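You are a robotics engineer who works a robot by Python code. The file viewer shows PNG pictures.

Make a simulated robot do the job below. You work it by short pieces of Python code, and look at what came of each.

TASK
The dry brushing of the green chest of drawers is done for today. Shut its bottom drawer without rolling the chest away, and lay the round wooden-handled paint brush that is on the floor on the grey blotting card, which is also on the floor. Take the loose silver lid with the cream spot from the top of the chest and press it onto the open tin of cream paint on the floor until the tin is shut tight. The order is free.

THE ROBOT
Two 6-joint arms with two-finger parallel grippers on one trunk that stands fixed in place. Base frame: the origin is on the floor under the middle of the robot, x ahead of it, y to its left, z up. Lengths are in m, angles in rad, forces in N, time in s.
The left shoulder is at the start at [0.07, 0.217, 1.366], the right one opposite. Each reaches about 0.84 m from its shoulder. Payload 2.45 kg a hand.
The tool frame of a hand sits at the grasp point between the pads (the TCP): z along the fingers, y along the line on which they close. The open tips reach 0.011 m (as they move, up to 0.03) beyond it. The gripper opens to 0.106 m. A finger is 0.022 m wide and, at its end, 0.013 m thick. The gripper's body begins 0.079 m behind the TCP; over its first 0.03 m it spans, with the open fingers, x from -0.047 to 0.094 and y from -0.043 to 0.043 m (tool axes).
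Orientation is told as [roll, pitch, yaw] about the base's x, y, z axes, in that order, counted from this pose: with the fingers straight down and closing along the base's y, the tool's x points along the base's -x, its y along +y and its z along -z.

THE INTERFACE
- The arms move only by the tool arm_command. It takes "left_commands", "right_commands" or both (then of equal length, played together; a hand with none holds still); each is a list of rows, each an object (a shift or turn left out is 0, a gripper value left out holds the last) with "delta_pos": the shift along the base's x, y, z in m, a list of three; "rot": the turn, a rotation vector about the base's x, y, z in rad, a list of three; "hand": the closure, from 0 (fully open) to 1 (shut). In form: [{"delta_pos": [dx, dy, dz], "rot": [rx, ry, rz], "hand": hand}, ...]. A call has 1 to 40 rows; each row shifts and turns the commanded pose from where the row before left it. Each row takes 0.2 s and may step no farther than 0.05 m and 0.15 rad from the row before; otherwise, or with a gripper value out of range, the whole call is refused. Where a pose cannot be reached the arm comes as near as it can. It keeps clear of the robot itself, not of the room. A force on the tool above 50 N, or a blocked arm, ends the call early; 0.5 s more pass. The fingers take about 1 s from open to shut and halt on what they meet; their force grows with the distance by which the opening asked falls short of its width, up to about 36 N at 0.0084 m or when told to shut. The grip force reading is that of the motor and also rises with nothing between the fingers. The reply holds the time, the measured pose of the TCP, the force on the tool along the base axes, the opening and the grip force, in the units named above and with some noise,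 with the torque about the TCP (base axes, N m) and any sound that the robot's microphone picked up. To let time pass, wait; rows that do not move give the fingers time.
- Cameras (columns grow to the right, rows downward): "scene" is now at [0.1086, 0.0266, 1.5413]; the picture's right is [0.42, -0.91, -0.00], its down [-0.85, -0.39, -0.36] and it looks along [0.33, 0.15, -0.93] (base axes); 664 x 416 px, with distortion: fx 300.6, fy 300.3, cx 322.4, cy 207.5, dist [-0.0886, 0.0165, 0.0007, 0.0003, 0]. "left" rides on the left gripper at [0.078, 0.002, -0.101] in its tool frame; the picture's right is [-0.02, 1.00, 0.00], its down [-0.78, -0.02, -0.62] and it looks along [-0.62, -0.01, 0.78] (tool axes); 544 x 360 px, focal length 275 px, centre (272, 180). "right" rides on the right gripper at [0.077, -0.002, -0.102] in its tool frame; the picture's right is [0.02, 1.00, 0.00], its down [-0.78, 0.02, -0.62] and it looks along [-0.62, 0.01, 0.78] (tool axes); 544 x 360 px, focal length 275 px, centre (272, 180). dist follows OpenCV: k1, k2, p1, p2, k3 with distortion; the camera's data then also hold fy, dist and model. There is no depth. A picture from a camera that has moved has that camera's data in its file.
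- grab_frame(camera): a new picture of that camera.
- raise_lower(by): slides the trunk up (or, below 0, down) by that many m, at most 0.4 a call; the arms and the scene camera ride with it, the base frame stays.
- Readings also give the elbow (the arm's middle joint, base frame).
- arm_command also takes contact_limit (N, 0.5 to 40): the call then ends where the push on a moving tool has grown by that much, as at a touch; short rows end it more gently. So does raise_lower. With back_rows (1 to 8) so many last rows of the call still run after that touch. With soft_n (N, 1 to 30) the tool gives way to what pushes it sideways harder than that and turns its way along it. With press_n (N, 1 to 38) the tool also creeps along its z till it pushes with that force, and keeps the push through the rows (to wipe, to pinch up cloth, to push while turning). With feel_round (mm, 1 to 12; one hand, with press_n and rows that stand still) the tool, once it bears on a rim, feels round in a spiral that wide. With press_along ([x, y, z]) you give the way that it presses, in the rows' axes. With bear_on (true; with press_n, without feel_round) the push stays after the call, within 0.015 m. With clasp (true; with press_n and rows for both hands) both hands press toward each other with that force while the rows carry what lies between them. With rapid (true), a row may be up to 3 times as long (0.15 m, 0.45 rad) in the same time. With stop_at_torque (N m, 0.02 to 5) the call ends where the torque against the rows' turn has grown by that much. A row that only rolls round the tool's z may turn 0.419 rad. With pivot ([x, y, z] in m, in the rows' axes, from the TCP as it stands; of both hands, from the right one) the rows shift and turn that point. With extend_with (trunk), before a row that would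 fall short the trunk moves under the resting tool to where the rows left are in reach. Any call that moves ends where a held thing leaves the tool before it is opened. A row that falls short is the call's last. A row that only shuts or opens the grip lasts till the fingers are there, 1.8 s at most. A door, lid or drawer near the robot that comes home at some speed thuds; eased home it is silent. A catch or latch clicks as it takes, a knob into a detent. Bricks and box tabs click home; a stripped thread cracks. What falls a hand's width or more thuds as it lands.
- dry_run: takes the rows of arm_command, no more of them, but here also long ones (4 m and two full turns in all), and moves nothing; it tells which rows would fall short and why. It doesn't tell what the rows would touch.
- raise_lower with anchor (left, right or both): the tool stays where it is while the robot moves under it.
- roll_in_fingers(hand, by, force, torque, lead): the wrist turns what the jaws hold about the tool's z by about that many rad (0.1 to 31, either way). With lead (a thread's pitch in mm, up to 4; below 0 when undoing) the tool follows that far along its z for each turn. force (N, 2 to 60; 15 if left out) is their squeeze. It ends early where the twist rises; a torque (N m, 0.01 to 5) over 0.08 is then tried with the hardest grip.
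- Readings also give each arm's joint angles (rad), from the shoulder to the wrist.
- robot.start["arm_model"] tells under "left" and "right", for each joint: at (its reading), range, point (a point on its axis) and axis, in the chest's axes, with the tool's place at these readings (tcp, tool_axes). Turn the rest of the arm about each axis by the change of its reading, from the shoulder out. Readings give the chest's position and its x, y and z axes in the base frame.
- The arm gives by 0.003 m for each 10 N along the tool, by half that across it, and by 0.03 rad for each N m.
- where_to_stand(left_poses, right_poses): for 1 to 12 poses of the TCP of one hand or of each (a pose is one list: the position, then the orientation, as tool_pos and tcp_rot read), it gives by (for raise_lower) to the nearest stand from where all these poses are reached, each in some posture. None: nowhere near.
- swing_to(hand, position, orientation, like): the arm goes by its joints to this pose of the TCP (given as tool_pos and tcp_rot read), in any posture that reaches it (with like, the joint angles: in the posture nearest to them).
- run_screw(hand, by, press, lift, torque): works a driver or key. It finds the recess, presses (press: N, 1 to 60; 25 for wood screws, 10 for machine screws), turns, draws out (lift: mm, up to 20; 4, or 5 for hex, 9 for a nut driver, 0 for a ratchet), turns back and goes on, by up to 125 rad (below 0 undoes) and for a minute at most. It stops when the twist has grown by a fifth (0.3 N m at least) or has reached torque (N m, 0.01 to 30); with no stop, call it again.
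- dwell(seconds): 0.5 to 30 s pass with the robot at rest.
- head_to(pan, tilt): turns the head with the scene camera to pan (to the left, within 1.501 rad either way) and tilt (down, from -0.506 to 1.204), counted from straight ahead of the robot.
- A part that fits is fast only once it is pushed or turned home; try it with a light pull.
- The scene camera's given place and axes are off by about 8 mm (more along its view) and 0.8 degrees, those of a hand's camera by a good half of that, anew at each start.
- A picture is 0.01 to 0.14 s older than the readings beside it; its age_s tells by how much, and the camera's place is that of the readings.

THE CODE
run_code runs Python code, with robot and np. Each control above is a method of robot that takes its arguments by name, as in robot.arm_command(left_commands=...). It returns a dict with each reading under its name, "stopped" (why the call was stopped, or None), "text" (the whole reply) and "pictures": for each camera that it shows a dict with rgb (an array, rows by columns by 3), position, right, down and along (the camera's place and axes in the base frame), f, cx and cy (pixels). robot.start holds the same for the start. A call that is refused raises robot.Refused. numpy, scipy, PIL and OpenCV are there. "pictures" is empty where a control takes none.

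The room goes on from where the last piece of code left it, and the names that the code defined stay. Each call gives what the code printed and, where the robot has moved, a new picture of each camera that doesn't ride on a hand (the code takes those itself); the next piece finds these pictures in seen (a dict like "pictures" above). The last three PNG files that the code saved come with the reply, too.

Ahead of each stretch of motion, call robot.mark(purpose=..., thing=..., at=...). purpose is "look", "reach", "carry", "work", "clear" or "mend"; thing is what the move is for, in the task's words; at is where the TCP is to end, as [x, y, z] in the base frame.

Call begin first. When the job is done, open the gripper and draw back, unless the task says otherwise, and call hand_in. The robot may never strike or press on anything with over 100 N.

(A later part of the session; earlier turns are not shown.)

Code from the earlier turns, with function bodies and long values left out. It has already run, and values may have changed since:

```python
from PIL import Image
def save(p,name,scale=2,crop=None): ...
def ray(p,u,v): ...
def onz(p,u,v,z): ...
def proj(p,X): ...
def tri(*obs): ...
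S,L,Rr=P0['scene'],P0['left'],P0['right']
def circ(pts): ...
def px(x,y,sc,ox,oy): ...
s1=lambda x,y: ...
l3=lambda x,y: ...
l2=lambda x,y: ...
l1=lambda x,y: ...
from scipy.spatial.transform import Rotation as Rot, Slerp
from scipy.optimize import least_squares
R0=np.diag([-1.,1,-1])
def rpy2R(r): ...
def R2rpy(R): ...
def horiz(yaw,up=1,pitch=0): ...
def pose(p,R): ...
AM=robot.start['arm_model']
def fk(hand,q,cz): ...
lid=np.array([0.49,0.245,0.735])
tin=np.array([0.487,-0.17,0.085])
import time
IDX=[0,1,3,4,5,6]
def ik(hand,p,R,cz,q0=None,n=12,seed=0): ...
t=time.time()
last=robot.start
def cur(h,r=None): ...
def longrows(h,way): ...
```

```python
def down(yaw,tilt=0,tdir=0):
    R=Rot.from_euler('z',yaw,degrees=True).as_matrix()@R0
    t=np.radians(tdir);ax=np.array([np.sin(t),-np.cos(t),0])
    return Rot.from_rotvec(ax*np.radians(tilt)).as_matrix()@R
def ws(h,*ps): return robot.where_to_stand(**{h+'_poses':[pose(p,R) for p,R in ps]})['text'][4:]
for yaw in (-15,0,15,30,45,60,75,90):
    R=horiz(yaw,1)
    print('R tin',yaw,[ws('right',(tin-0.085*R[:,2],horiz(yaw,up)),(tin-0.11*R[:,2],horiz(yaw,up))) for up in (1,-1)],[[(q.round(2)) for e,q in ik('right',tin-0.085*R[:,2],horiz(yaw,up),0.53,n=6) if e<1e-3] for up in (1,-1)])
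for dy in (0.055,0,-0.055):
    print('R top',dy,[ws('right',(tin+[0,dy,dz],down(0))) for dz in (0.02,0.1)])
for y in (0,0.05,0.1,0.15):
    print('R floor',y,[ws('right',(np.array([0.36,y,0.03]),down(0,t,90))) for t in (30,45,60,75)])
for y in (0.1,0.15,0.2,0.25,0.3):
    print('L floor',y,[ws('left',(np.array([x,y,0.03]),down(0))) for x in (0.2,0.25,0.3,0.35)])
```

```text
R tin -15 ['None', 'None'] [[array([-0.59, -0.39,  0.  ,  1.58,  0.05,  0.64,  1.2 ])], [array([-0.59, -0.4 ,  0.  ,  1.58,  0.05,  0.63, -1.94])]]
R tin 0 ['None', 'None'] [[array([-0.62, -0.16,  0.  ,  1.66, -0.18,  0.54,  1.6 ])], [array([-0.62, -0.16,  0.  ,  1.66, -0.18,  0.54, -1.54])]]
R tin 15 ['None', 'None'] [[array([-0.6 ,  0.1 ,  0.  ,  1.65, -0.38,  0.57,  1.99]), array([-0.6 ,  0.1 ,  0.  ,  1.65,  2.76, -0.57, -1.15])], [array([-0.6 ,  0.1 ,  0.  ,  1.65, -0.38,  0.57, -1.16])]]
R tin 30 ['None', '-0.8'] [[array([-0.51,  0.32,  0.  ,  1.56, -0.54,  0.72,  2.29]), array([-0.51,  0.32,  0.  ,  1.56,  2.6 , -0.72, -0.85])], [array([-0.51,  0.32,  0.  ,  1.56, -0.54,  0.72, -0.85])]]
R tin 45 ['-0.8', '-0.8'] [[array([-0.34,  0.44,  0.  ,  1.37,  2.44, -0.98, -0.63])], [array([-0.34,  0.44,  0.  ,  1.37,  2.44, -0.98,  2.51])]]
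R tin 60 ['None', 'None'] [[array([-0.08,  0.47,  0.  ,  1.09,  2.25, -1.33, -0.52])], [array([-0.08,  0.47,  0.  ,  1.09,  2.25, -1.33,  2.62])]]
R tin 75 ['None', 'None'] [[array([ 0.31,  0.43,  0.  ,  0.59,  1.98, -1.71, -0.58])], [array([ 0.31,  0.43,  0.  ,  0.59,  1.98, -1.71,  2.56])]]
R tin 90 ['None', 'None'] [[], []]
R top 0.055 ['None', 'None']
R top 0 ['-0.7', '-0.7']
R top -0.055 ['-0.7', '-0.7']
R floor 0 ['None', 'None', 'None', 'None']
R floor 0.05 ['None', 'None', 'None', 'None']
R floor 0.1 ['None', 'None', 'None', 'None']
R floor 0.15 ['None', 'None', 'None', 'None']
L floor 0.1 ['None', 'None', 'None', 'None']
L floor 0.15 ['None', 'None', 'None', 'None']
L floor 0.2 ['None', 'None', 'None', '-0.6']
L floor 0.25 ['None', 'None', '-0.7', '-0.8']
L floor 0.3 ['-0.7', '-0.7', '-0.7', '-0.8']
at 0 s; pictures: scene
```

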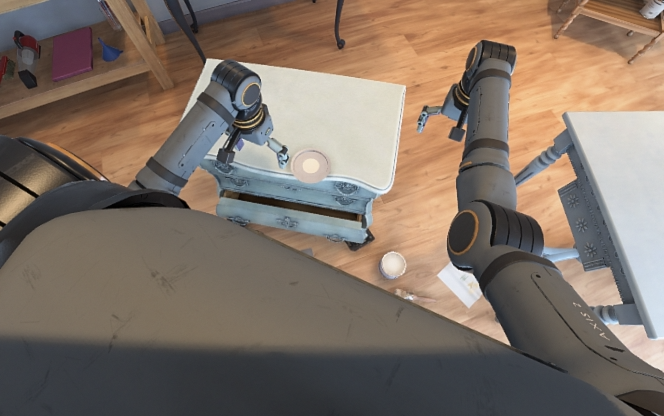

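```python
CZ0=1.3653
def ok(h,p,R,cz):
    return ws(h,(np.array(p)+[0,0,last['chest position'][2]-cz],R))
for cz in (1.25,1.2,1.15,1.1):
  for yaw in (-5,0,5,10,15):
    R=horiz(yaw,-1)
    print('pick',cz,yaw,ok('left',lid-0.11*R[:,2],R,cz),ok('left',lid-0.07*R[:,2],R,cz),[q.round(2).tolist() for e,q in ik('left',lid-0.07*R[:,2],R,cz,n=8) if e<1e-3])
for cz in (1.25,1.15):
  for x in (0.3,0.35):
    print('R',cz,x,[(y,ok('right',[x,y,0.79],down(0),cz)) for y in (-0.15,-0.17,-0.19,-0.21)])
    print('L',cz,x,[(y,ok('left',[x,y,0.76],horiz(-90,-1),cz)) for y in (-0.01,-0.03,-0.05,-0.07)],[q.round(2).tolist() for e,q in ik('left',np.array([x,-0.03,0.76]),horiz(-90,-1),cz,n=8) if e<1e-3])
print('brush',[onz(S,*px(x,y,8,350,220),0.02) for x,y in [(365,575),(480,618),(692,652)]],[onz(L,*px(x,y,4,0,0),0.02) for x,y in [(400,5),(295,15),(165,62)]])
```

```text
pick 1.25 -5 -0.1 -0.1 [[-0.41, 0.13, 0.0, 1.27, -0.06, 0.72, 1.73]]
pick 1.25 0 -0.1 -0.1 [[-0.42, 0.07, 0.0, 1.28, 0.04, 0.71, 1.6]]
pick 1.25 5 -0.1 -0.1 [[-0.42, 0.01, 0.0, 1.28, 0.14, 0.71, 1.47]]
pick 1.25 10 -0.1 -0.1 [[-0.41, -0.05, 0.0, 1.27, 0.23, 0.72, 1.35]]
pick 1.25 15 0.0 0.0 [[-0.39, -0.11, 0.0, 1.26, -2.82, -0.75, -1.91], [-0.39, -0.11, 0.0, 1.26, 0.32, 0.75, 1.23]]
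pick 1.2 -5 0.0 0.0 [[-0.53, 0.16, 0.0, 1.54, -0.01, 0.57, 1.72]]
pick 1.2 0 0.0 0.0 [[-0.53, 0.09, 0.0, 1.55, 0.08, 0.56, 1.57]]
pick 1.2 5 0.0 0.0 [[-0.53, 0.01, 0.0, 1.55, 0.18, 0.56, 1.43]]
pick 1.2 10 0.0 0.0 [[-0.52, -0.06, 0.0, 1.54, 0.26, 0.57, 1.29]]
pick 1.2 15 0.1 0.0 [[-0.51, -0.13, 0.0, 1.53, -2.8, -0.6, -1.98]]
pick 1.15 -5 0.0 0.0 [[-0.63, 0.2, 0.0, 1.77, 0.08, 0.44, 1.67]]
pick 1.15 0 0.0 0.0 [[-0.63, 0.11, 0.0, 1.78, 0.16, 0.42, 1.52]]
pick 1.15 5 0.0 0.0 [[-0.62, 0.01, 0.0, 1.78, 0.23, 0.42, 1.37]]
pick 1.15 10 0.0 0.0 [[-0.61, -0.08, 0.0, 1.77, -2.84, -0.44, -1.91]]
pick 1.15 15 0.1 -0.7 [[-0.6, -0.17, 0.0, 1.76, 0.36, 0.47, 1.1], [-0.6, -0.17, 0.0, 1.76, -2.78, -0.47, -2.04]]
pick 1.1 -5 0.0 0.0 [[-0.7, 0.27, 0.0, 1.97, 0.29, 0.32, 1.5], [-0.7, 0.27, 0.0, 1.97, -2.85, -0.32, -1.64]]
pick 1.1 0 0.0 0.0 [[-0.7, 0.15, 0.0, 1.98, -2.82, -0.3, -1.77], [-0.7, 0.15, 0.0, 1.98, 0.32, 0.3, 1.37]]
pick 1.1 5 0.0 0.0 [[-0.69, 0.02, 0.0, 1.98, 0.34, 0.3, 1.26], [-0.7, 0.02, 0.0, 1.98, -2.8, -0.3, -1.89]]
pick 1.1 10 0.0 0.0 [[-0.69, -0.11, 0.0, 1.98, -2.79, -0.31, -1.99], [-0.69, -0.11, 0.0, 1.98, 0.35, 0.31, 1.15]]
pick 1.1 15 None 0.1 [[-0.67, -0.23, 0.0, 1.96, 0.36, 0.34, 1.05], [-0.67, -0.23, 0.0, 1.96, -2.78, -0.34, -2.09]]
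R 1.25 0.3 [(-0.15, 'None'), (-0.17, 'None'), (-0.19, '0.1'), (-0.21, '0.0')]
L 1.25 0.3 [(-0.01, '-0.1'), (-0.03, '-0.1'), (-0.05, '-0.8'), (-0.07, '-0.8')] [[-0.2, -0.07, 0.0, 1.22, 1.51, -1.55, -0.55]]
R 1.25 0.35 [(-0.15, 'None'), (-0.17, '0.1'), (-0.19, '0.0'), (-0.21, '0.0')]
L 1.25 0.35 [(-0.01, '-0.1'), (-0.03, '-0.1'), (-0.05, '-0.1'), (-0.07, '-0.8')] [[-0.03, -0.06, 0.0, 1.06, 1.52, -1.54, -0.55]]
R 1.15 0.3 [(-0.15, 'None'), (-0.17, 'None'), (-0.19, 'None'), (-0.21, '0.1')]
L 1.15 0.3 [(-0.01, '0.0'), (-0.03, '0.0'), (-0.05, '-0.7'), (-0.07, '-0.7')] [[-0.36, -0.1, 0.0, 1.7, 1.47, -1.58, -0.23]]
R 1.15 0.35 [(-0.15, 'None'), (-0.17, 'None'), (-0.19, '0.1'), (-0.21, '0.1')]
L 1.15 0.35 [(-0.01, '0.0'), (-0.03, '0.0'), (-0.05, '0.0'), (-0.07, '-0.7')] [[-0.2, -0.09, 0.0, 1.57, 1.48, -1.57, -0.2]]
brush [array([ 0.3866, -0.2417,  0.02  ]), array([ 0.3911, -0.3161,  0.02  ]), array([ 0.425 , -0.4445,  0.02  ])] [array([ 0.3855, -0.2255,  0.02  ]), array([ 0.3903, -0.3104,  0.02  ]), array([ 0.4196, -0.4293,  0.02  ])]
at 0 s; pictures: scene
```

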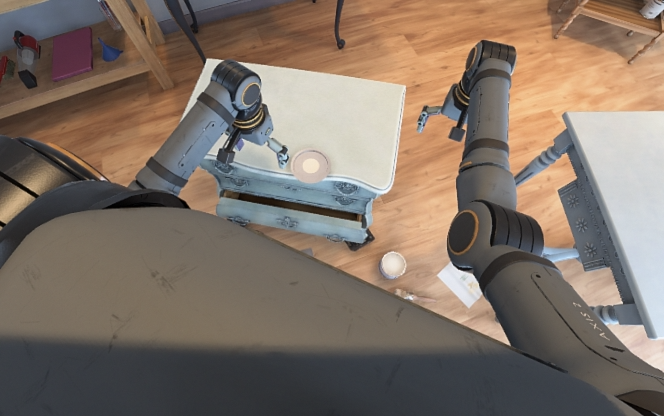

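```python
cz=1.22
for x in (0.48,0.52,0.56):
    print('R',x,[(y,z,ok('right',[x,y,z],down(0),cz)) for y in (-0.14,-0.16,-0.18) for z in (0.85,0.89)],[q.round(2).tolist() for e,q in ik('right',np.array([x,-0.16,0.89]),down(0),cz,n=8) if e<1e-3])
    print('L',x,[(y,ok('left',[x,y,0.83],horiz(-90,-1),cz)) for y in (-0.01,-0.03,-0.05,-0.07)],[q.round(2).tolist() for e,q in ik('left',np.array([x,-0.04,0.83]),horiz(-90,-1),cz,n=8) if e<1e-3])
def two(p,name,boxes,sc):
    ims=[Image.fromarray(np.asarray(p['rgb']).astype(np.uint8)).crop(b).resize(((b[2]-b[0])*sc,(b[3]-b[1])*sc),Image.BICUBIC) for b in boxes]
    W=sum(i.width for i in ims);o=Image.new('RGB',(W,max(i.height for i in ims)));x=0
    for i in ims:o.paste(i,(x,0));x+=i.width
    o.save(name)
two(L,'a.png',[(105,120,175,220),(360,120,430,220)],10)
two(Rr,'b.png',[(120,135,190,235),(375,135,445,235)],10)
```

```text
R 0.48 [(-0.14, 0.85, 'None'), (-0.14, 0.89, 'None'), (-0.16, 0.85, '0.1'), (-0.16, 0.89, 'None'), (-0.18, 0.85, '0.1'), (-0.18, 0.89, '0.1')] []
L 0.48 [(-0.01, '-0.1'), (-0.03, '-0.1'), (-0.05, '-0.4'), (-0.07, '-0.5')] [[0.26, -0.08, 0.0, 1.04, 1.5, -1.53, -0.26]]
R 0.52 [(-0.14, 0.85, 'None'), (-0.14, 0.89, 'None'), (-0.16, 0.85, '0.0'), (-0.16, 0.89, '0.1'), (-0.18, 0.85, '0.0'), (-0.18, 0.89, '0.1')] []
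L 0.52 [(-0.01, '-0.2'), (-0.03, '-0.2'), (-0.05, '-0.2'), (-0.07, '-0.4')] [[0.45, -0.07, 0.0, 0.77, 1.52, -1.52, -0.34]]
R 0.56 [(-0.14, 0.85, '0.0'), (-0.14, 0.89, '0.0'), (-0.16, 0.85, '0.0'), (-0.16, 0.89, '0.1'), (-0.18, 0.85, '0.0'), (-0.18, 0.89, '0.1')] []
L 0.56 [(-0.01, '-0.3'), (-0.03, '-0.3'), (-0.05, '-0.3'), (-0.07, '-0.3')] []
at 0 s; pictures: scene, a.png, b.png
```

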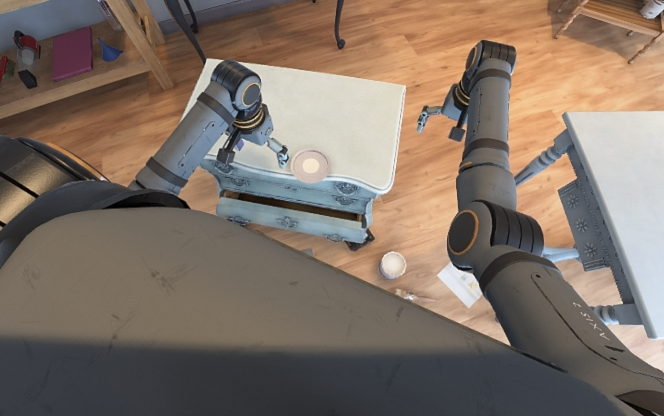

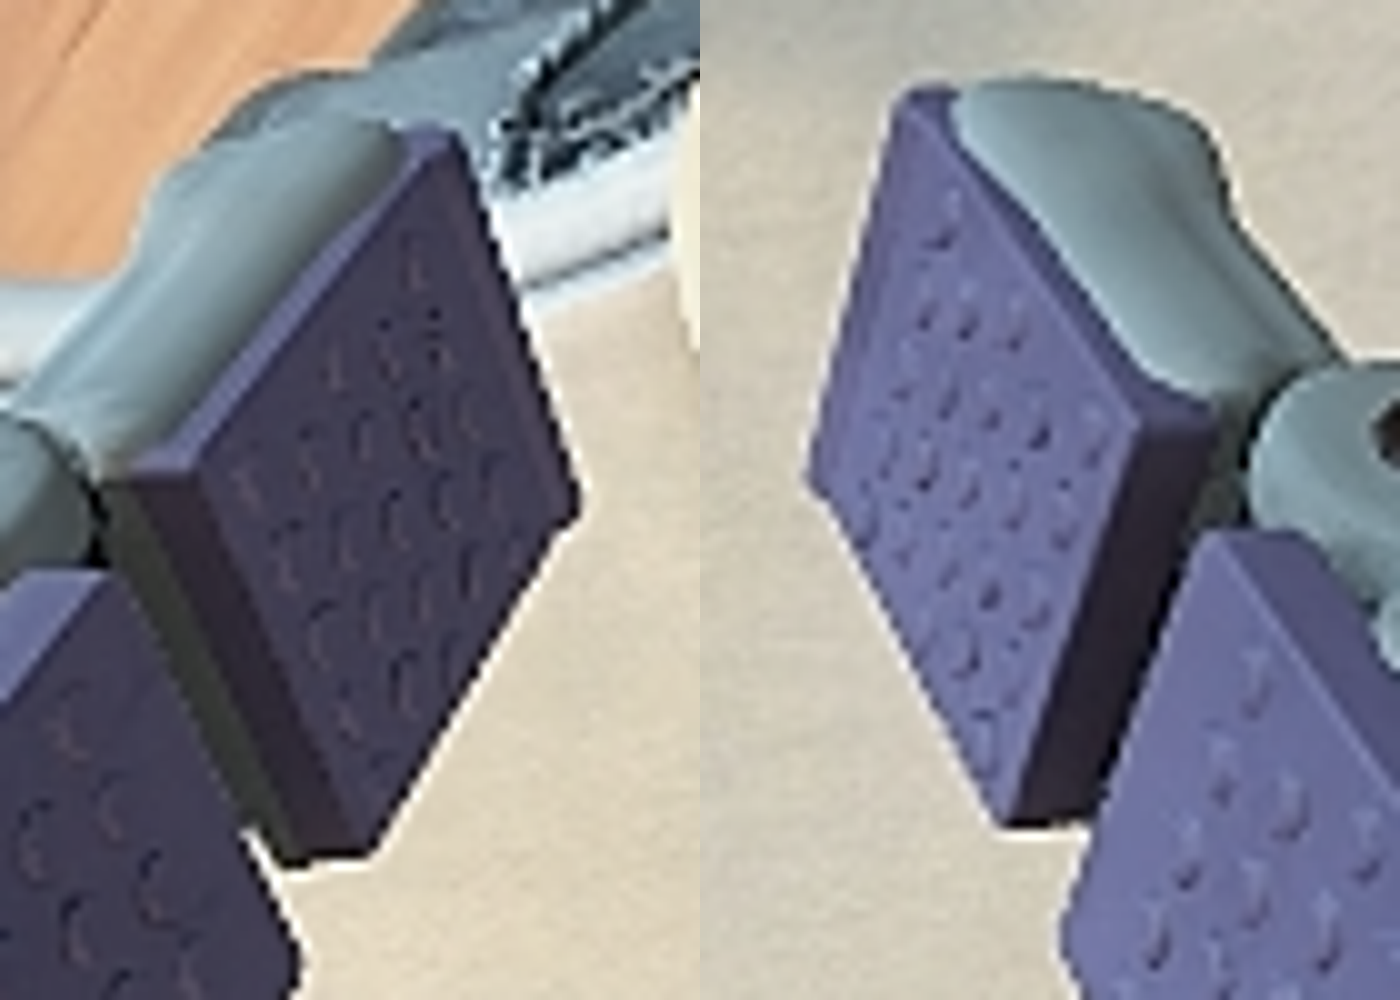

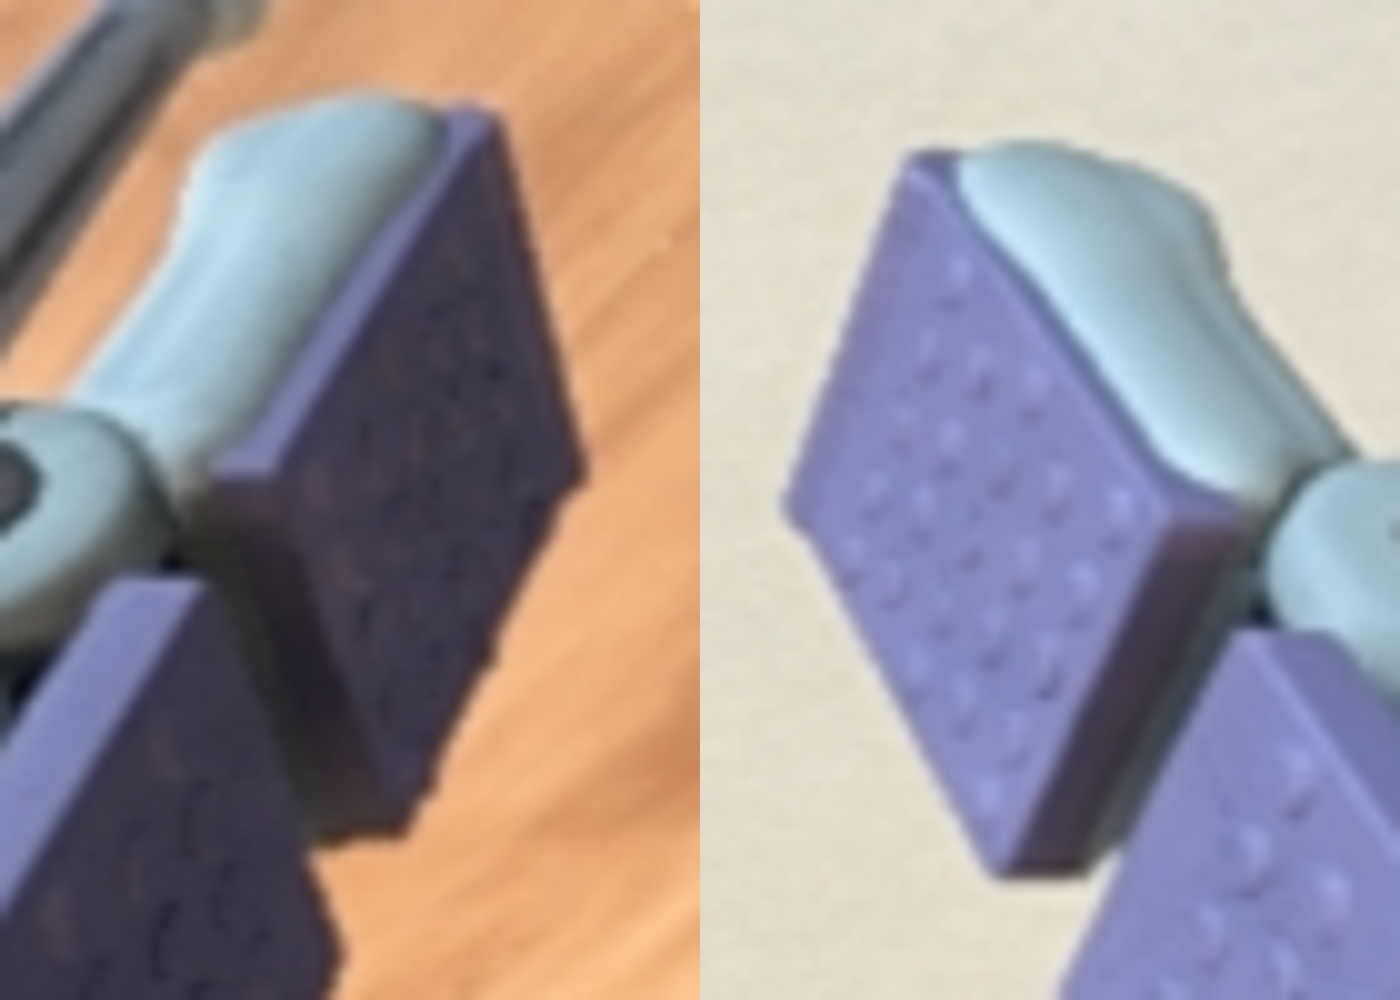

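```python
def camtool(p,h,r):
    t,R=cur(h,r)
    return dict(position=R.T@(np.array(p['position'])-t),right=R.T@p['right'],down=R.T@p['down'],along=R.T@p['along'],f=p['f'],cx=p['cx'],cy=p['cy'])
CT={'left':camtool(L,'left',robot.start),'right':camtool(Rr,'right',robot.start)}
print(CT)
PADS={'left':([px(x,y,10,105,120) for x,y in [(455,135),(585,505),(370,862),(188,475)]],[px(x-700,y,10,360,120) for x,y in [(903,92),(805,480),(1003,828),(1140,425)]]),
'right':([px(x,y,10,120,135) for x,y in [(497,110),(588,480),(403,838),(270,475)]],[px(x-700,y,10,375,135) for x,y in [(908,155),(780,510),(997,878),(1178,525)]])}
for h in PADS:
    for a,b in zip(*PADS[h]):
        o,d1=ray(CT[h],*a);_,d2=ray(CT[h],*b)
        s=np.linalg.lstsq(np.c_[-d1,d2],[0,0.106,0],rcond=None)[0]
        print(h,o+s[0]*d1,o+s[1]*d2)
```

```text
{'left': {'position': array([ 0.0791, -0.0002, -0.1024]), 'right': array([-0.02  ,  0.9998, -0.    ]), 'down': array([-0.7829, -0.0156, -0.6221]), 'along': array([-0.6219, -0.0124,  0.783 ]), 'f': 275.1, 'cx': 272.0, 'cy': 180.0}, 'right': {'position': array([ 0.0767, -0.0018, -0.1025]), 'right': array([0.0196, 0.9999, 0.0004]), 'down': array([-0.7825,  0.0156, -0.6226]), 'along': array([-0.6225,  0.0118,  0.7826]), 'f': 275.1, 'cx': 272.0, 'cy': 180.0}}
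left [ 0.018  -0.0579  0.0109] [0.0181 0.0481 0.011 ]
left [-0.0037 -0.0579  0.0115] [-0.0041  0.0481  0.0113]
left [-0.0018 -0.0578 -0.0169] [-0.0019  0.0482 -0.0169]
left [ 0.019  -0.058  -0.0174] [ 0.0191  0.048  -0.0173]
right [ 0.0085 -0.0484  0.0078] [0.0083 0.0576 0.0076]
right [-0.0137 -0.0485  0.0078] [-0.0136  0.0575  0.0079]
right [-0.011  -0.0485 -0.02  ] [-0.0112  0.0575 -0.0202]
right [ 0.0098 -0.0485 -0.0209] [ 0.0096  0.0575 -0.021 ]
at 0 s; pictures: none, as the robot has not moved
```

```python
CT['left']['position']=np.array([0.0713,0.0047,-0.1026]);CT['right']['position']=np.array([0.0784,-0.0063,-0.0993])
def handpic(h,r=None):
    g=robot.grab_frame(camera=h);p=dict(g['pictures'][h]);t,R=cur(h,r)
    p['given']=p['position'];c=CT[h]
    p.update(position=t+R@c['position'],right=R@c['right'],down=R@c['down'],along=R@c['along'],t=t,R=R);return p
def dr(h,way,cz=None):
    dz=0 if cz is None else last['chest position'][2]-cz
    return robot.dry_run(**{h+'_commands':longrows(h,[(np.array(p)+[0,0,dz],R) for p,R in way])})['text'][:130]
cz=1.22
for x in (0.48,0.52):
    for y in (-0.03,-0.05): print('L',x,y,dr('left',[([x,y,0.83],horiz(-90,-1))],cz))
    for y in (-0.14,-0.16,-0.18):
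        for z in (0.855,0.88): print('R',x,y,z,dr('right',[([x,y,z],down(0))],cz))
R=horiz(12,-1)
print(dr('left',[(lid-0.125*R[:,2],R),(lid-0.07*R[:,2],R)],cz))
print(robot.grab_frame(camera='left')['text'])
```

```text
L 0.48 -0.03 every row is in reach
L 0.48 -0.05 every row is in reach
R 0.48 -0.14 0.855 right hand would fall short: row 1 (row 1: the arm would meet the robot's body; short by 0.146 m and 0.0 rad; no clear posture rea
R 0.48 -0.14 0.88 right hand would fall short: row 1 (row 1: the arm would meet the robot's body; short by 0.156 m and 0.0 rad; no clear posture rea
R 0.48 -0.16 0.855 right hand would fall short: row 1 (row 1: the arm would meet the robot's body; short by 0.155 m and 0.0 rad; the last pose is in 
R 0.48 -0.16 0.88 right hand would fall short: row 1 (row 1: the arm would meet the robot's body; short by 0.165 m and 0.0 rad; the last pose is in 
R 0.48 -0.18 0.855 right hand would fall short: row 1 (row 1: the arm would meet the robot's body; short by 0.164 m and 0.0 rad; the last pose is in 
R 0.48 -0.18 0.88 right hand would fall short: row 1 (row 1: the arm would meet the robot's body; short by 0.173 m and 0.0 rad; the last pose is in 
L 0.52 -0.03 every row is in reach
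L 0.52 -0.05 every row is in reach
R 0.52 -0.14 0.855 right hand would fall short: row 1 (row 1: the arm would meet the robot's body; short by 0.112 m and 0.0 rad; no clear posture rea
R 0.52 -0.14 0.88 right hand would fall short: row 1 (row 1: the arm would meet the robot's body; short by 0.124 m and 0.0 rad; no clear posture rea
R 0.52 -0.16 0.855 right hand would fall short: row 1 (row 1: the arm would meet the robot's body; short by 0.115 m and 0.0 rad; another posture of t
R 0.52 -0.16 0.88 right hand would fall short: row 1 (row 1: the arm would meet the robot's body; short by 0.129 m and 0.0 rad; the last pose is in 
R 0.52 -0.18 0.855 every row is in reach
R 0.52 -0.18 0.88 right hand would fall short: row 1 (row 1: joint 5 at its end (1 is at the shoulder); short by 0.03 m and 0.0 rad; the last pose i
left hand would fall short: row 1, 2 (row 1: the arm can't take that pose from this posture; short by 0.036 m and 0.716 rad; anoth
taken
at 0 s; pictures: scene
```

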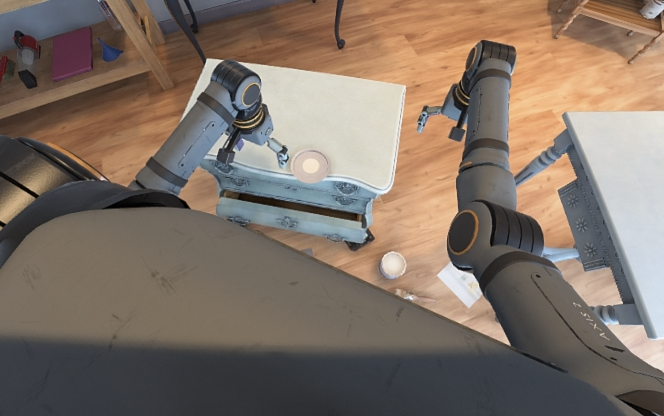

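```python
def ease(n):
    t=np.arange(1,n+1)/n
    return 0.35*t+0.65*(3*t**2-2*t**3)
def line(h,p1,R1,n,p0=None,Ra=None):
    if p0 is None: p0,Ra=cur(h)
    rv=Rot.from_matrix(R1@Ra.T).as_rotvec()
    return [(p0+(np.array(p1)-p0)*s,Rot.from_rotvec(rv*s).as_matrix()@Ra) for s in ease(n)]
def jline(h,p1,R1,n,like):
    cz=last['chest position'][2];q0=np.array(last[h+'_joint angles']);p0,Ra=cur(h)
    e,q1=ik(h,np.array(p1),R1,cz,q0=like)[0];print(h,'ik',round(e,4),q1.round(2))
    a,B,_=fk(h,q0,cz);a1,B1,_=fk(h,q1,cz);out=[]
    r0=Rot.from_matrix(Ra@B.T).as_rotvec();r1=Rot.from_matrix(R1@B1.T).as_rotvec()
    for s in ease(n):
        p,R,_=fk(h,q0+(q1-q0)*s,cz)
        out.append((p+(1-s)*(p0-a)+s*(np.array(p1)-a1),Rot.from_rotvec((1-s)*r0+s*r1).as_matrix()@R))
    return out
def rows(h,path,hand=None):
    rs=longrows(h,path)
    if hand is not None:
        for i,r in enumerate(rs):
            v=hand[i] if hasattr(hand,'__len__') else hand
            if v is not None: r['hand']=float(v)
    return rs
def mx(rs): return max(np.linalg.norm(r['delta_pos']) for r in rs),max(np.linalg.norm(r['rot']) for r in rs)
def W(w): return float(np.clip(1-w/0.106,0,1))
def do(r,show=True):
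    global last
    last=r
    if show: print(r['text'])
    return r
Rp=horiz(12,-1);DZ=0.14
pre=lid-0.125*Rp[:,2]
pl=jline('left',pre+[0,0,DZ],Rp,26,[-0.5,0,0,1.5,0.3,0.6,1.3])
print(np.array([p for p,_ in pl]))
rl=rows('left',pl,W(0.04))
pr=jline('right',[0.55,-0.21,0.875+DZ],down(0),26,last['right_joint angles']);rr=rows('right',pr,W(0.03))
print(mx(rl),mx(rr))
print(robot.dry_run(left_commands=rl,right_commands=rr)['text'])
```

```text
left ik 0.0 [-0.6  -0.12  0.    1.47  0.21  0.73  1.31]
[[0.3865 0.3108 0.9289]
 [0.3924 0.3065 0.9219]
 [0.3993 0.3013 0.9137]
 [0.4071 0.2956 0.9047]
 [0.4154 0.2894 0.8953]
 [0.424  0.283  0.8859]
 [0.4324 0.2767 0.8768]
 [0.4404 0.2707 0.8682]
 [0.4475 0.265  0.8604]
 [0.4535 0.2599 0.8536]
 [0.458  0.2553 0.848 ]
 [0.4609 0.2513 0.8436]
 [0.4619 0.2479 0.8406]
 [0.461  0.245  0.8388]
 [0.4581 0.2424 0.8383]
 [0.4534 0.2401 0.839 ]
 [0.4469 0.2379 0.8408]
 [0.439  0.2357 0.8435]
 [0.43   0.2336 0.847 ]
 [0.4201 0.2313 0.8511]
 [0.4099 0.229  0.8555]
 [0.3997 0.2267 0.8601]
 [0.39   0.2244 0.8645]
 [0.3812 0.2223 0.8686]
 [0.3736 0.2205 0.8722]
 [0.3677 0.219  0.875 ]]
right ik 0.0 [ 0.52 -0.02  0.    1.48 -0.02 -2.01  0.  ]
(np.float64(0.014219978376529165), np.float64(0.115935106334948)) (np.float64(0.008926304937486746), np.float64(0.003630605382519981))
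every row is in reach
at 0 s; pictures: scene
```

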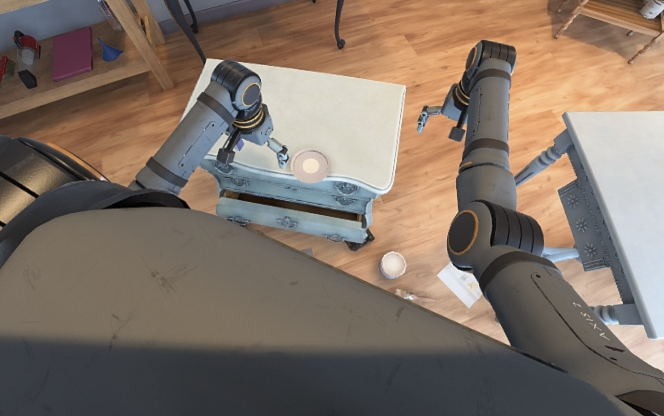

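```python
pl=jline('left',pre+[0,0,DZ],Rp,22,[-0.5,0,0,1.5,0.3,0.6,1.3]);rl=rows('left',pl,W(0.04))
pr=jline('right',[0.55,-0.21,0.865+DZ],down(0),22,last['right_joint angles']);rr=rows('right',pr,W(0.03))
print(mx(rl),robot.dry_run(left_commands=rl,right_commands=rr)['text'])
robot.mark(purpose='reach',thing='silver lid with the cream spot',at=[float(v) for v in lid-0.075*Rp[:,2]])
do(robot.arm_command(left_commands=rl,right_commands=rr))
L1=handpic('left');R1=handpic('right');save(L1,'a.png');save(R1,'b.png')
print(L1['given'],L1['position'])
```

```text
left ik 0.0 [-0.6  -0.12  0.    1.47  0.21  0.73  1.31]
right ik 0.0 [ 0.51 -0.02  0.    1.47 -0.02 -1.98  0.  ]
(np.float64(0.01678989748589369), np.float64(0.13690453544964432)) every row is in reach
time_s: 5.8
left_tool_pos: [0.3667, 0.217, 0.8779]
left_tcp_rot: [-1.566, -0.001, 1.78]
left_wrist_force: [0.0, -1.0, -0.7]
left_torque: [-0.03, -0.02, -0.01]
left_grip_width: 0.04
left_grip_force: 0.1
left_joint angles: [-0.618, -0.129, 0.0, 1.496, 0.204, 0.719, 1.309]
left_elbow: [-0.0736, 0.1759, 1.1081]
right_tool_pos: [0.5477, -0.2118, 1.006]
right_tcp_rot: [0.0, -0.005, 0.0]
right_wrist_force: [-0.5, 0.7, 0.2]
right_torque: [-0.02, 0.02, -0.01]
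right_grip_width: 0.0296
right_grip_force: 0.0
right_joint angles: [0.501, -0.014, 0.0, 1.492, -0.016, -1.988, 0.002]
right_elbow: [0.2394, -0.2128, 1.1165]
left joints allow a turn about the tool's z of: [4.189, -1.571]
right joints allow a turn about the tool's z of: [2.967, -2.967]
trunk travel left (down, up): [-0.838, 0.102]
chest position: [0.003, 0.0003, 1.3652]
chest axes: [[1.0, 0.0, -0.0018], [0.0, 1.0, 0.0001], [0.0018, -0.0001, 1.0]]
head pan, tilt: [0.429, 1.201]
[0.2836 0.1199 0.8758] [0.2811 0.1259 0.8736]
at 6 s; pictures: scene, a.png, b.png
```

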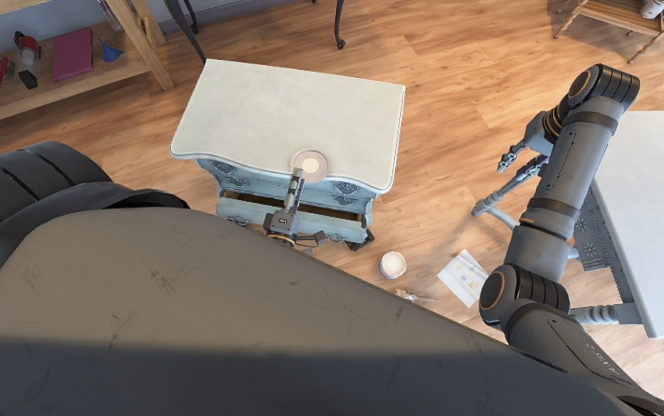

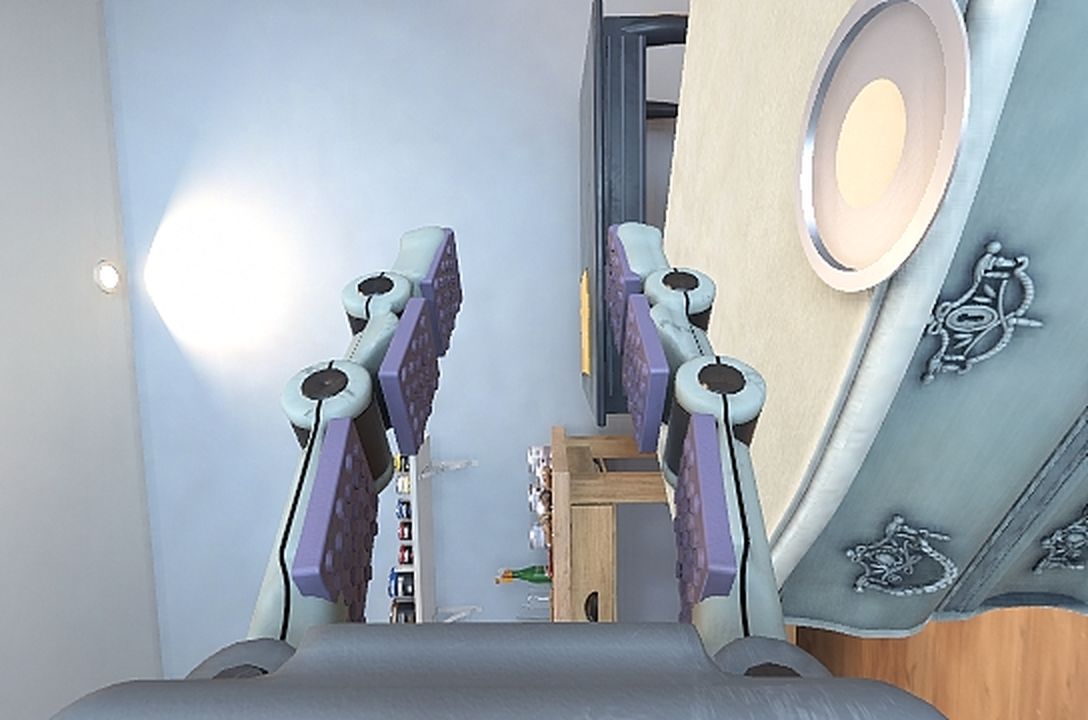

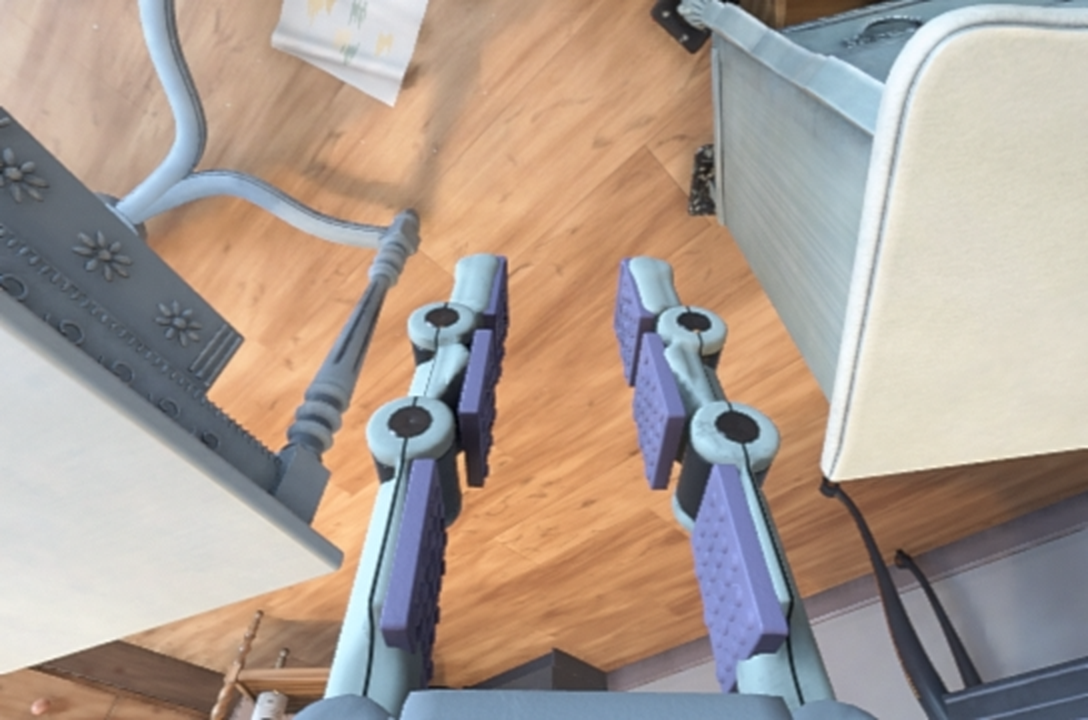

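```python
S1=seen['scene']
def fix(p,h,r):
    p=dict(p);t,R=cur(h,r);c=CT[h];p['given']=p['position']
    p.update(position=t+R@c['position'],right=R@c['right'],down=R@c['down'],along=R@c['along'],t=t,R=R);return p
L0=fix(L,'left',robot.start);Rr0=fix(Rr,'right',robot.start)
save(L1,'a.png',7,(380,0,520,160))
two(L1,'b.png',[(190,105,240,185),(295,105,345,185)],12)
two(R1,'c.png',[(215,120,265,200),(300,120,350,200)],12)
```

```text
at 6 s; pictures: a.png, b.png, c.png
```

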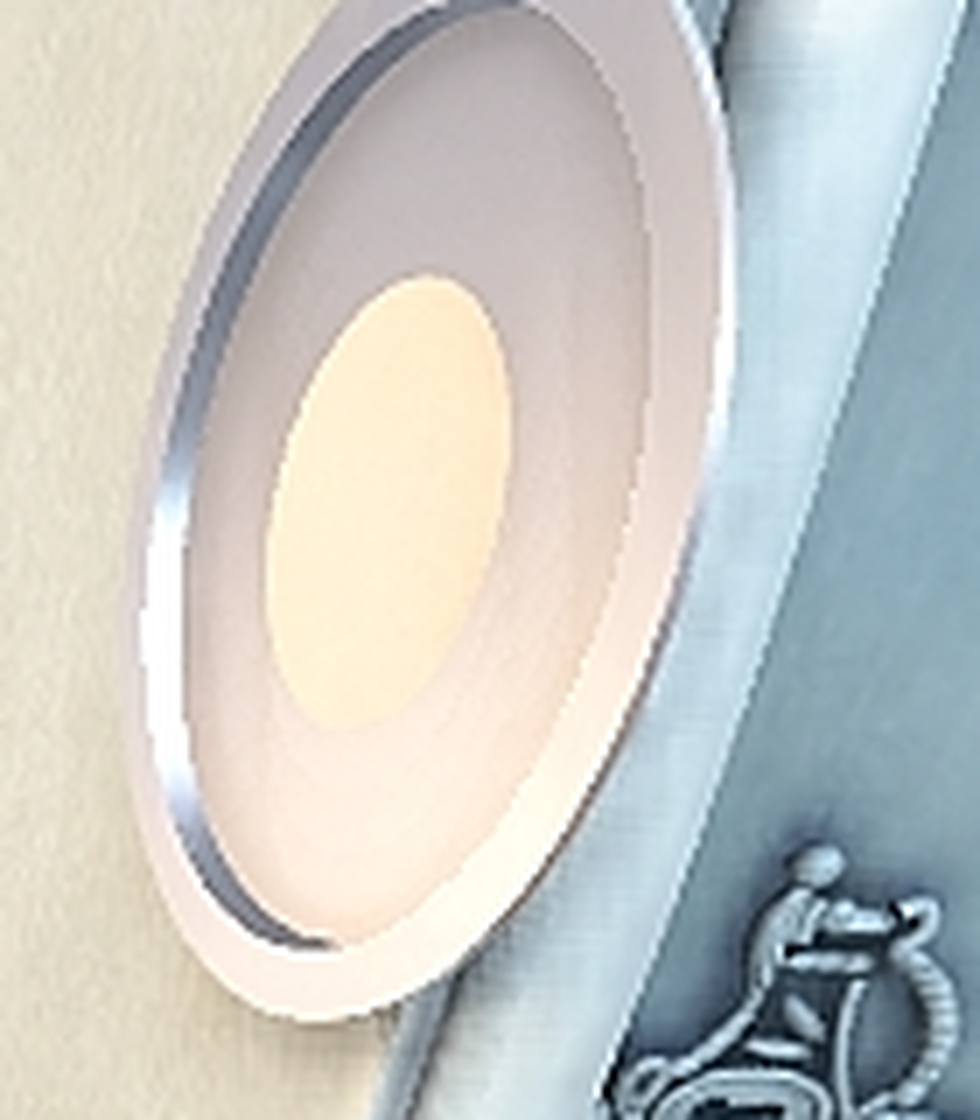

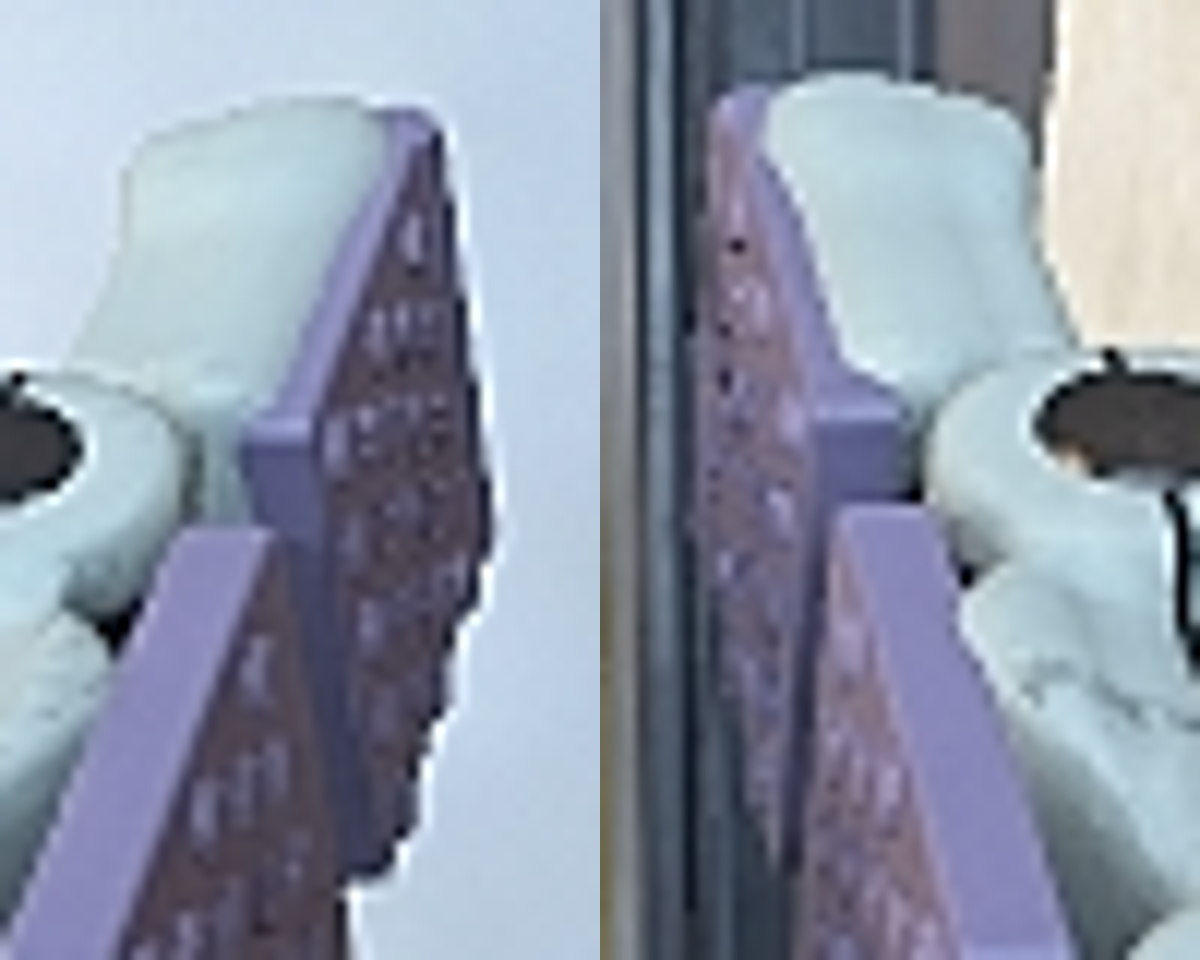

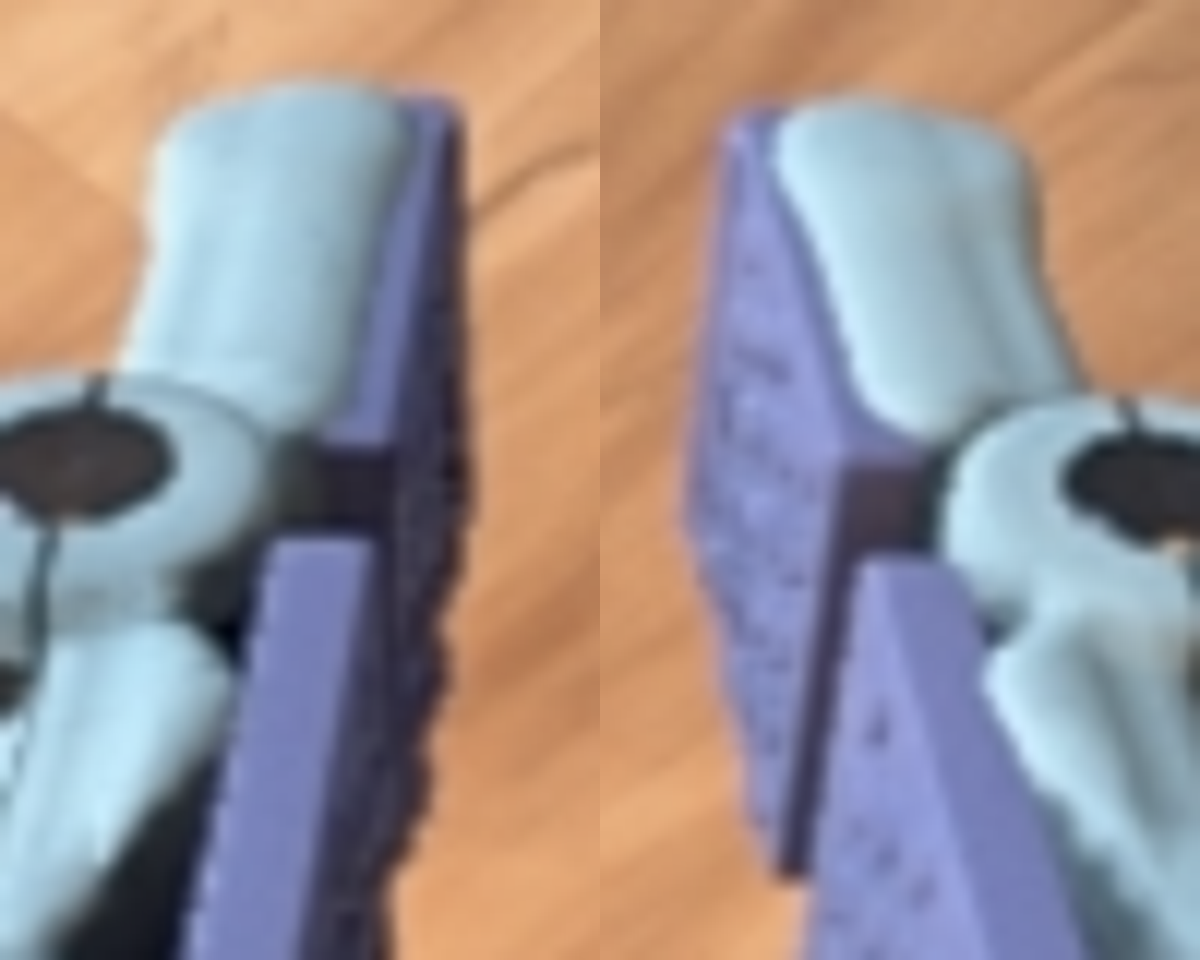

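```python
def onplane(p,u,v,n,c):
    o,d=ray(p,u,v);n=np.array(n,float);return o+d*(c-n@o)/(n@d)
print('left tip',onplane(CT['left'],*px(438,112,12,190,105),[1,0,0],0.0103),onplane(CT['left'],*px(112,92,12,295,105),[1,0,0],0.0103))
print('right tip',onplane(CT['right'],*px(460,98,12,215,120),[1,0,0],0.0101),onplane(CT['right'],*px(125,108,12,300,120),[1,0,0],0.0101))
def fitc(views,x0):
    def f(x):
        o=[]
        for p,pts in views:
            for u,v in pts: o.append(np.linalg.norm(onz(p,u,v,x[2])[:2]-x[:2])-x[3])
        return np.array(o)
    s=least_squares(f,x0);return s.x,np.abs(s.fun).max()
out0=[px(x,y,9,160,90) for x,y in [(108,460),(170,280),(330,170),(500,138),(720,188),(900,343),(972,540),(910,750),(620,875),(380,830),(170,650)]]
out1=[px(x,y,7,380,0) for x,y in [(325,0),(230,150),(165,350),(122,620),(140,830),(200,965),(315,1022),(440,975),(560,835),(665,625),(722,380),(722,170),(672,0)]]
in0=[px(x,y,9,160,90) for x,y in [(172,470),(230,325),(380,220),(520,203),(720,260),(912,560),(600,828),(380,780),(230,640)]]
in1=[px(x,y,7,380,0) for x,y in [(400,10),(290,110),(205,300),(140,620),(170,830),(240,925),(320,952),(480,840),(600,630),(652,300),(610,80)]]
print('outer',fitc([(L0,out0),(L1,out1)],[0.49,0.245,0.735,0.06]))
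print('inner',fitc([(L0,in0),(L1,in1)],[0.49,0.245,0.735,0.06]))
for z in (0.735,0.73,0.725): print(z,circ([onz(L1,*px(x,y,7,380,0),z) for x,y in [(435,275),(510,400),(480,590),(355,733),(265,600),(310,400)]]))
```

```text
left tip [ 0.0103 -0.0202  0.0296] [0.0103 0.0199 0.0299]
right tip [ 0.0101 -0.015   0.0303] [0.0101 0.0149 0.0305]
outer (array([0.4956, 0.2493, 0.743 , 0.0603]), np.float64(0.00291921464904369))
inner (array([0.495 , 0.2493, 0.7437, 0.0515]), np.float64(0.0034349039189596406))
0.735 (array([0.5021, 0.253 ]), np.float64(0.02585938910907621), array([ 0.0006, -0.    , -0.0003,  0.    ,  0.0005, -0.0008]))
0.73 (array([0.51  , 0.2576]), np.float64(0.026792127139647882), array([ 0.0006, -0.    , -0.0003,  0.    ,  0.0005, -0.0009]))
0.725 (array([0.518 , 0.2621]), np.float64(0.02772486517022329), array([ 0.0006, -0.    , -0.0003,  0.    ,  0.0005, -0.0009]))
at 6 s; pictures: none, as the robot has not moved
```

```python
do(robot.raise_lower(by=-0.137))
L2=handpic('left');R2=handpic('right');save(L2,'a.png');save(L2,'b.png',6,(190,0,350,190))
```

```text
time_s: 8.2
left_tool_pos: [0.3666, 0.2167, 0.7418]
left_tcp_rot: [-1.566, -0.001, 1.78]
left_wrist_force: [-0.5, 0.1, -0.6]
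left_torque: [0.0, -0.02, 0.01]
left_grip_width: 0.04
left_grip_force: 0.1
left_joint angles: [-0.618, -0.131, 0.0, 1.496, 0.204, 0.717, 1.309]
left_elbow: [-0.0779, 0.1792, 0.9705]
right_tool_pos: [0.5481, -0.2124, 0.8707]
right_tcp_rot: [0.001, -0.001, -0.001]
right_wrist_force: [0.5, 0.4, 0.8]
right_torque: [0.0, 0.02, -0.01]
right_grip_width: 0.0296
right_grip_force: 0.1
right_joint angles: [0.504, -0.014, 0.0, 1.489, -0.014, -1.99, 0.002]
right_elbow: [0.2389, -0.2137, 0.9822]
trunk travel left (down, up): [-0.701, 0.239]
chest position: [0.0021, -0.0008, 1.2274]
chest axes: [[1.0, 0.0, -0.0018], [0.0, 1.0, 0.0001], [0.0018, -0.0001, 1.0]]
head pan, tilt: [0.429, 1.201]
at 8 s; pictures: scene, a.png, b.png
```

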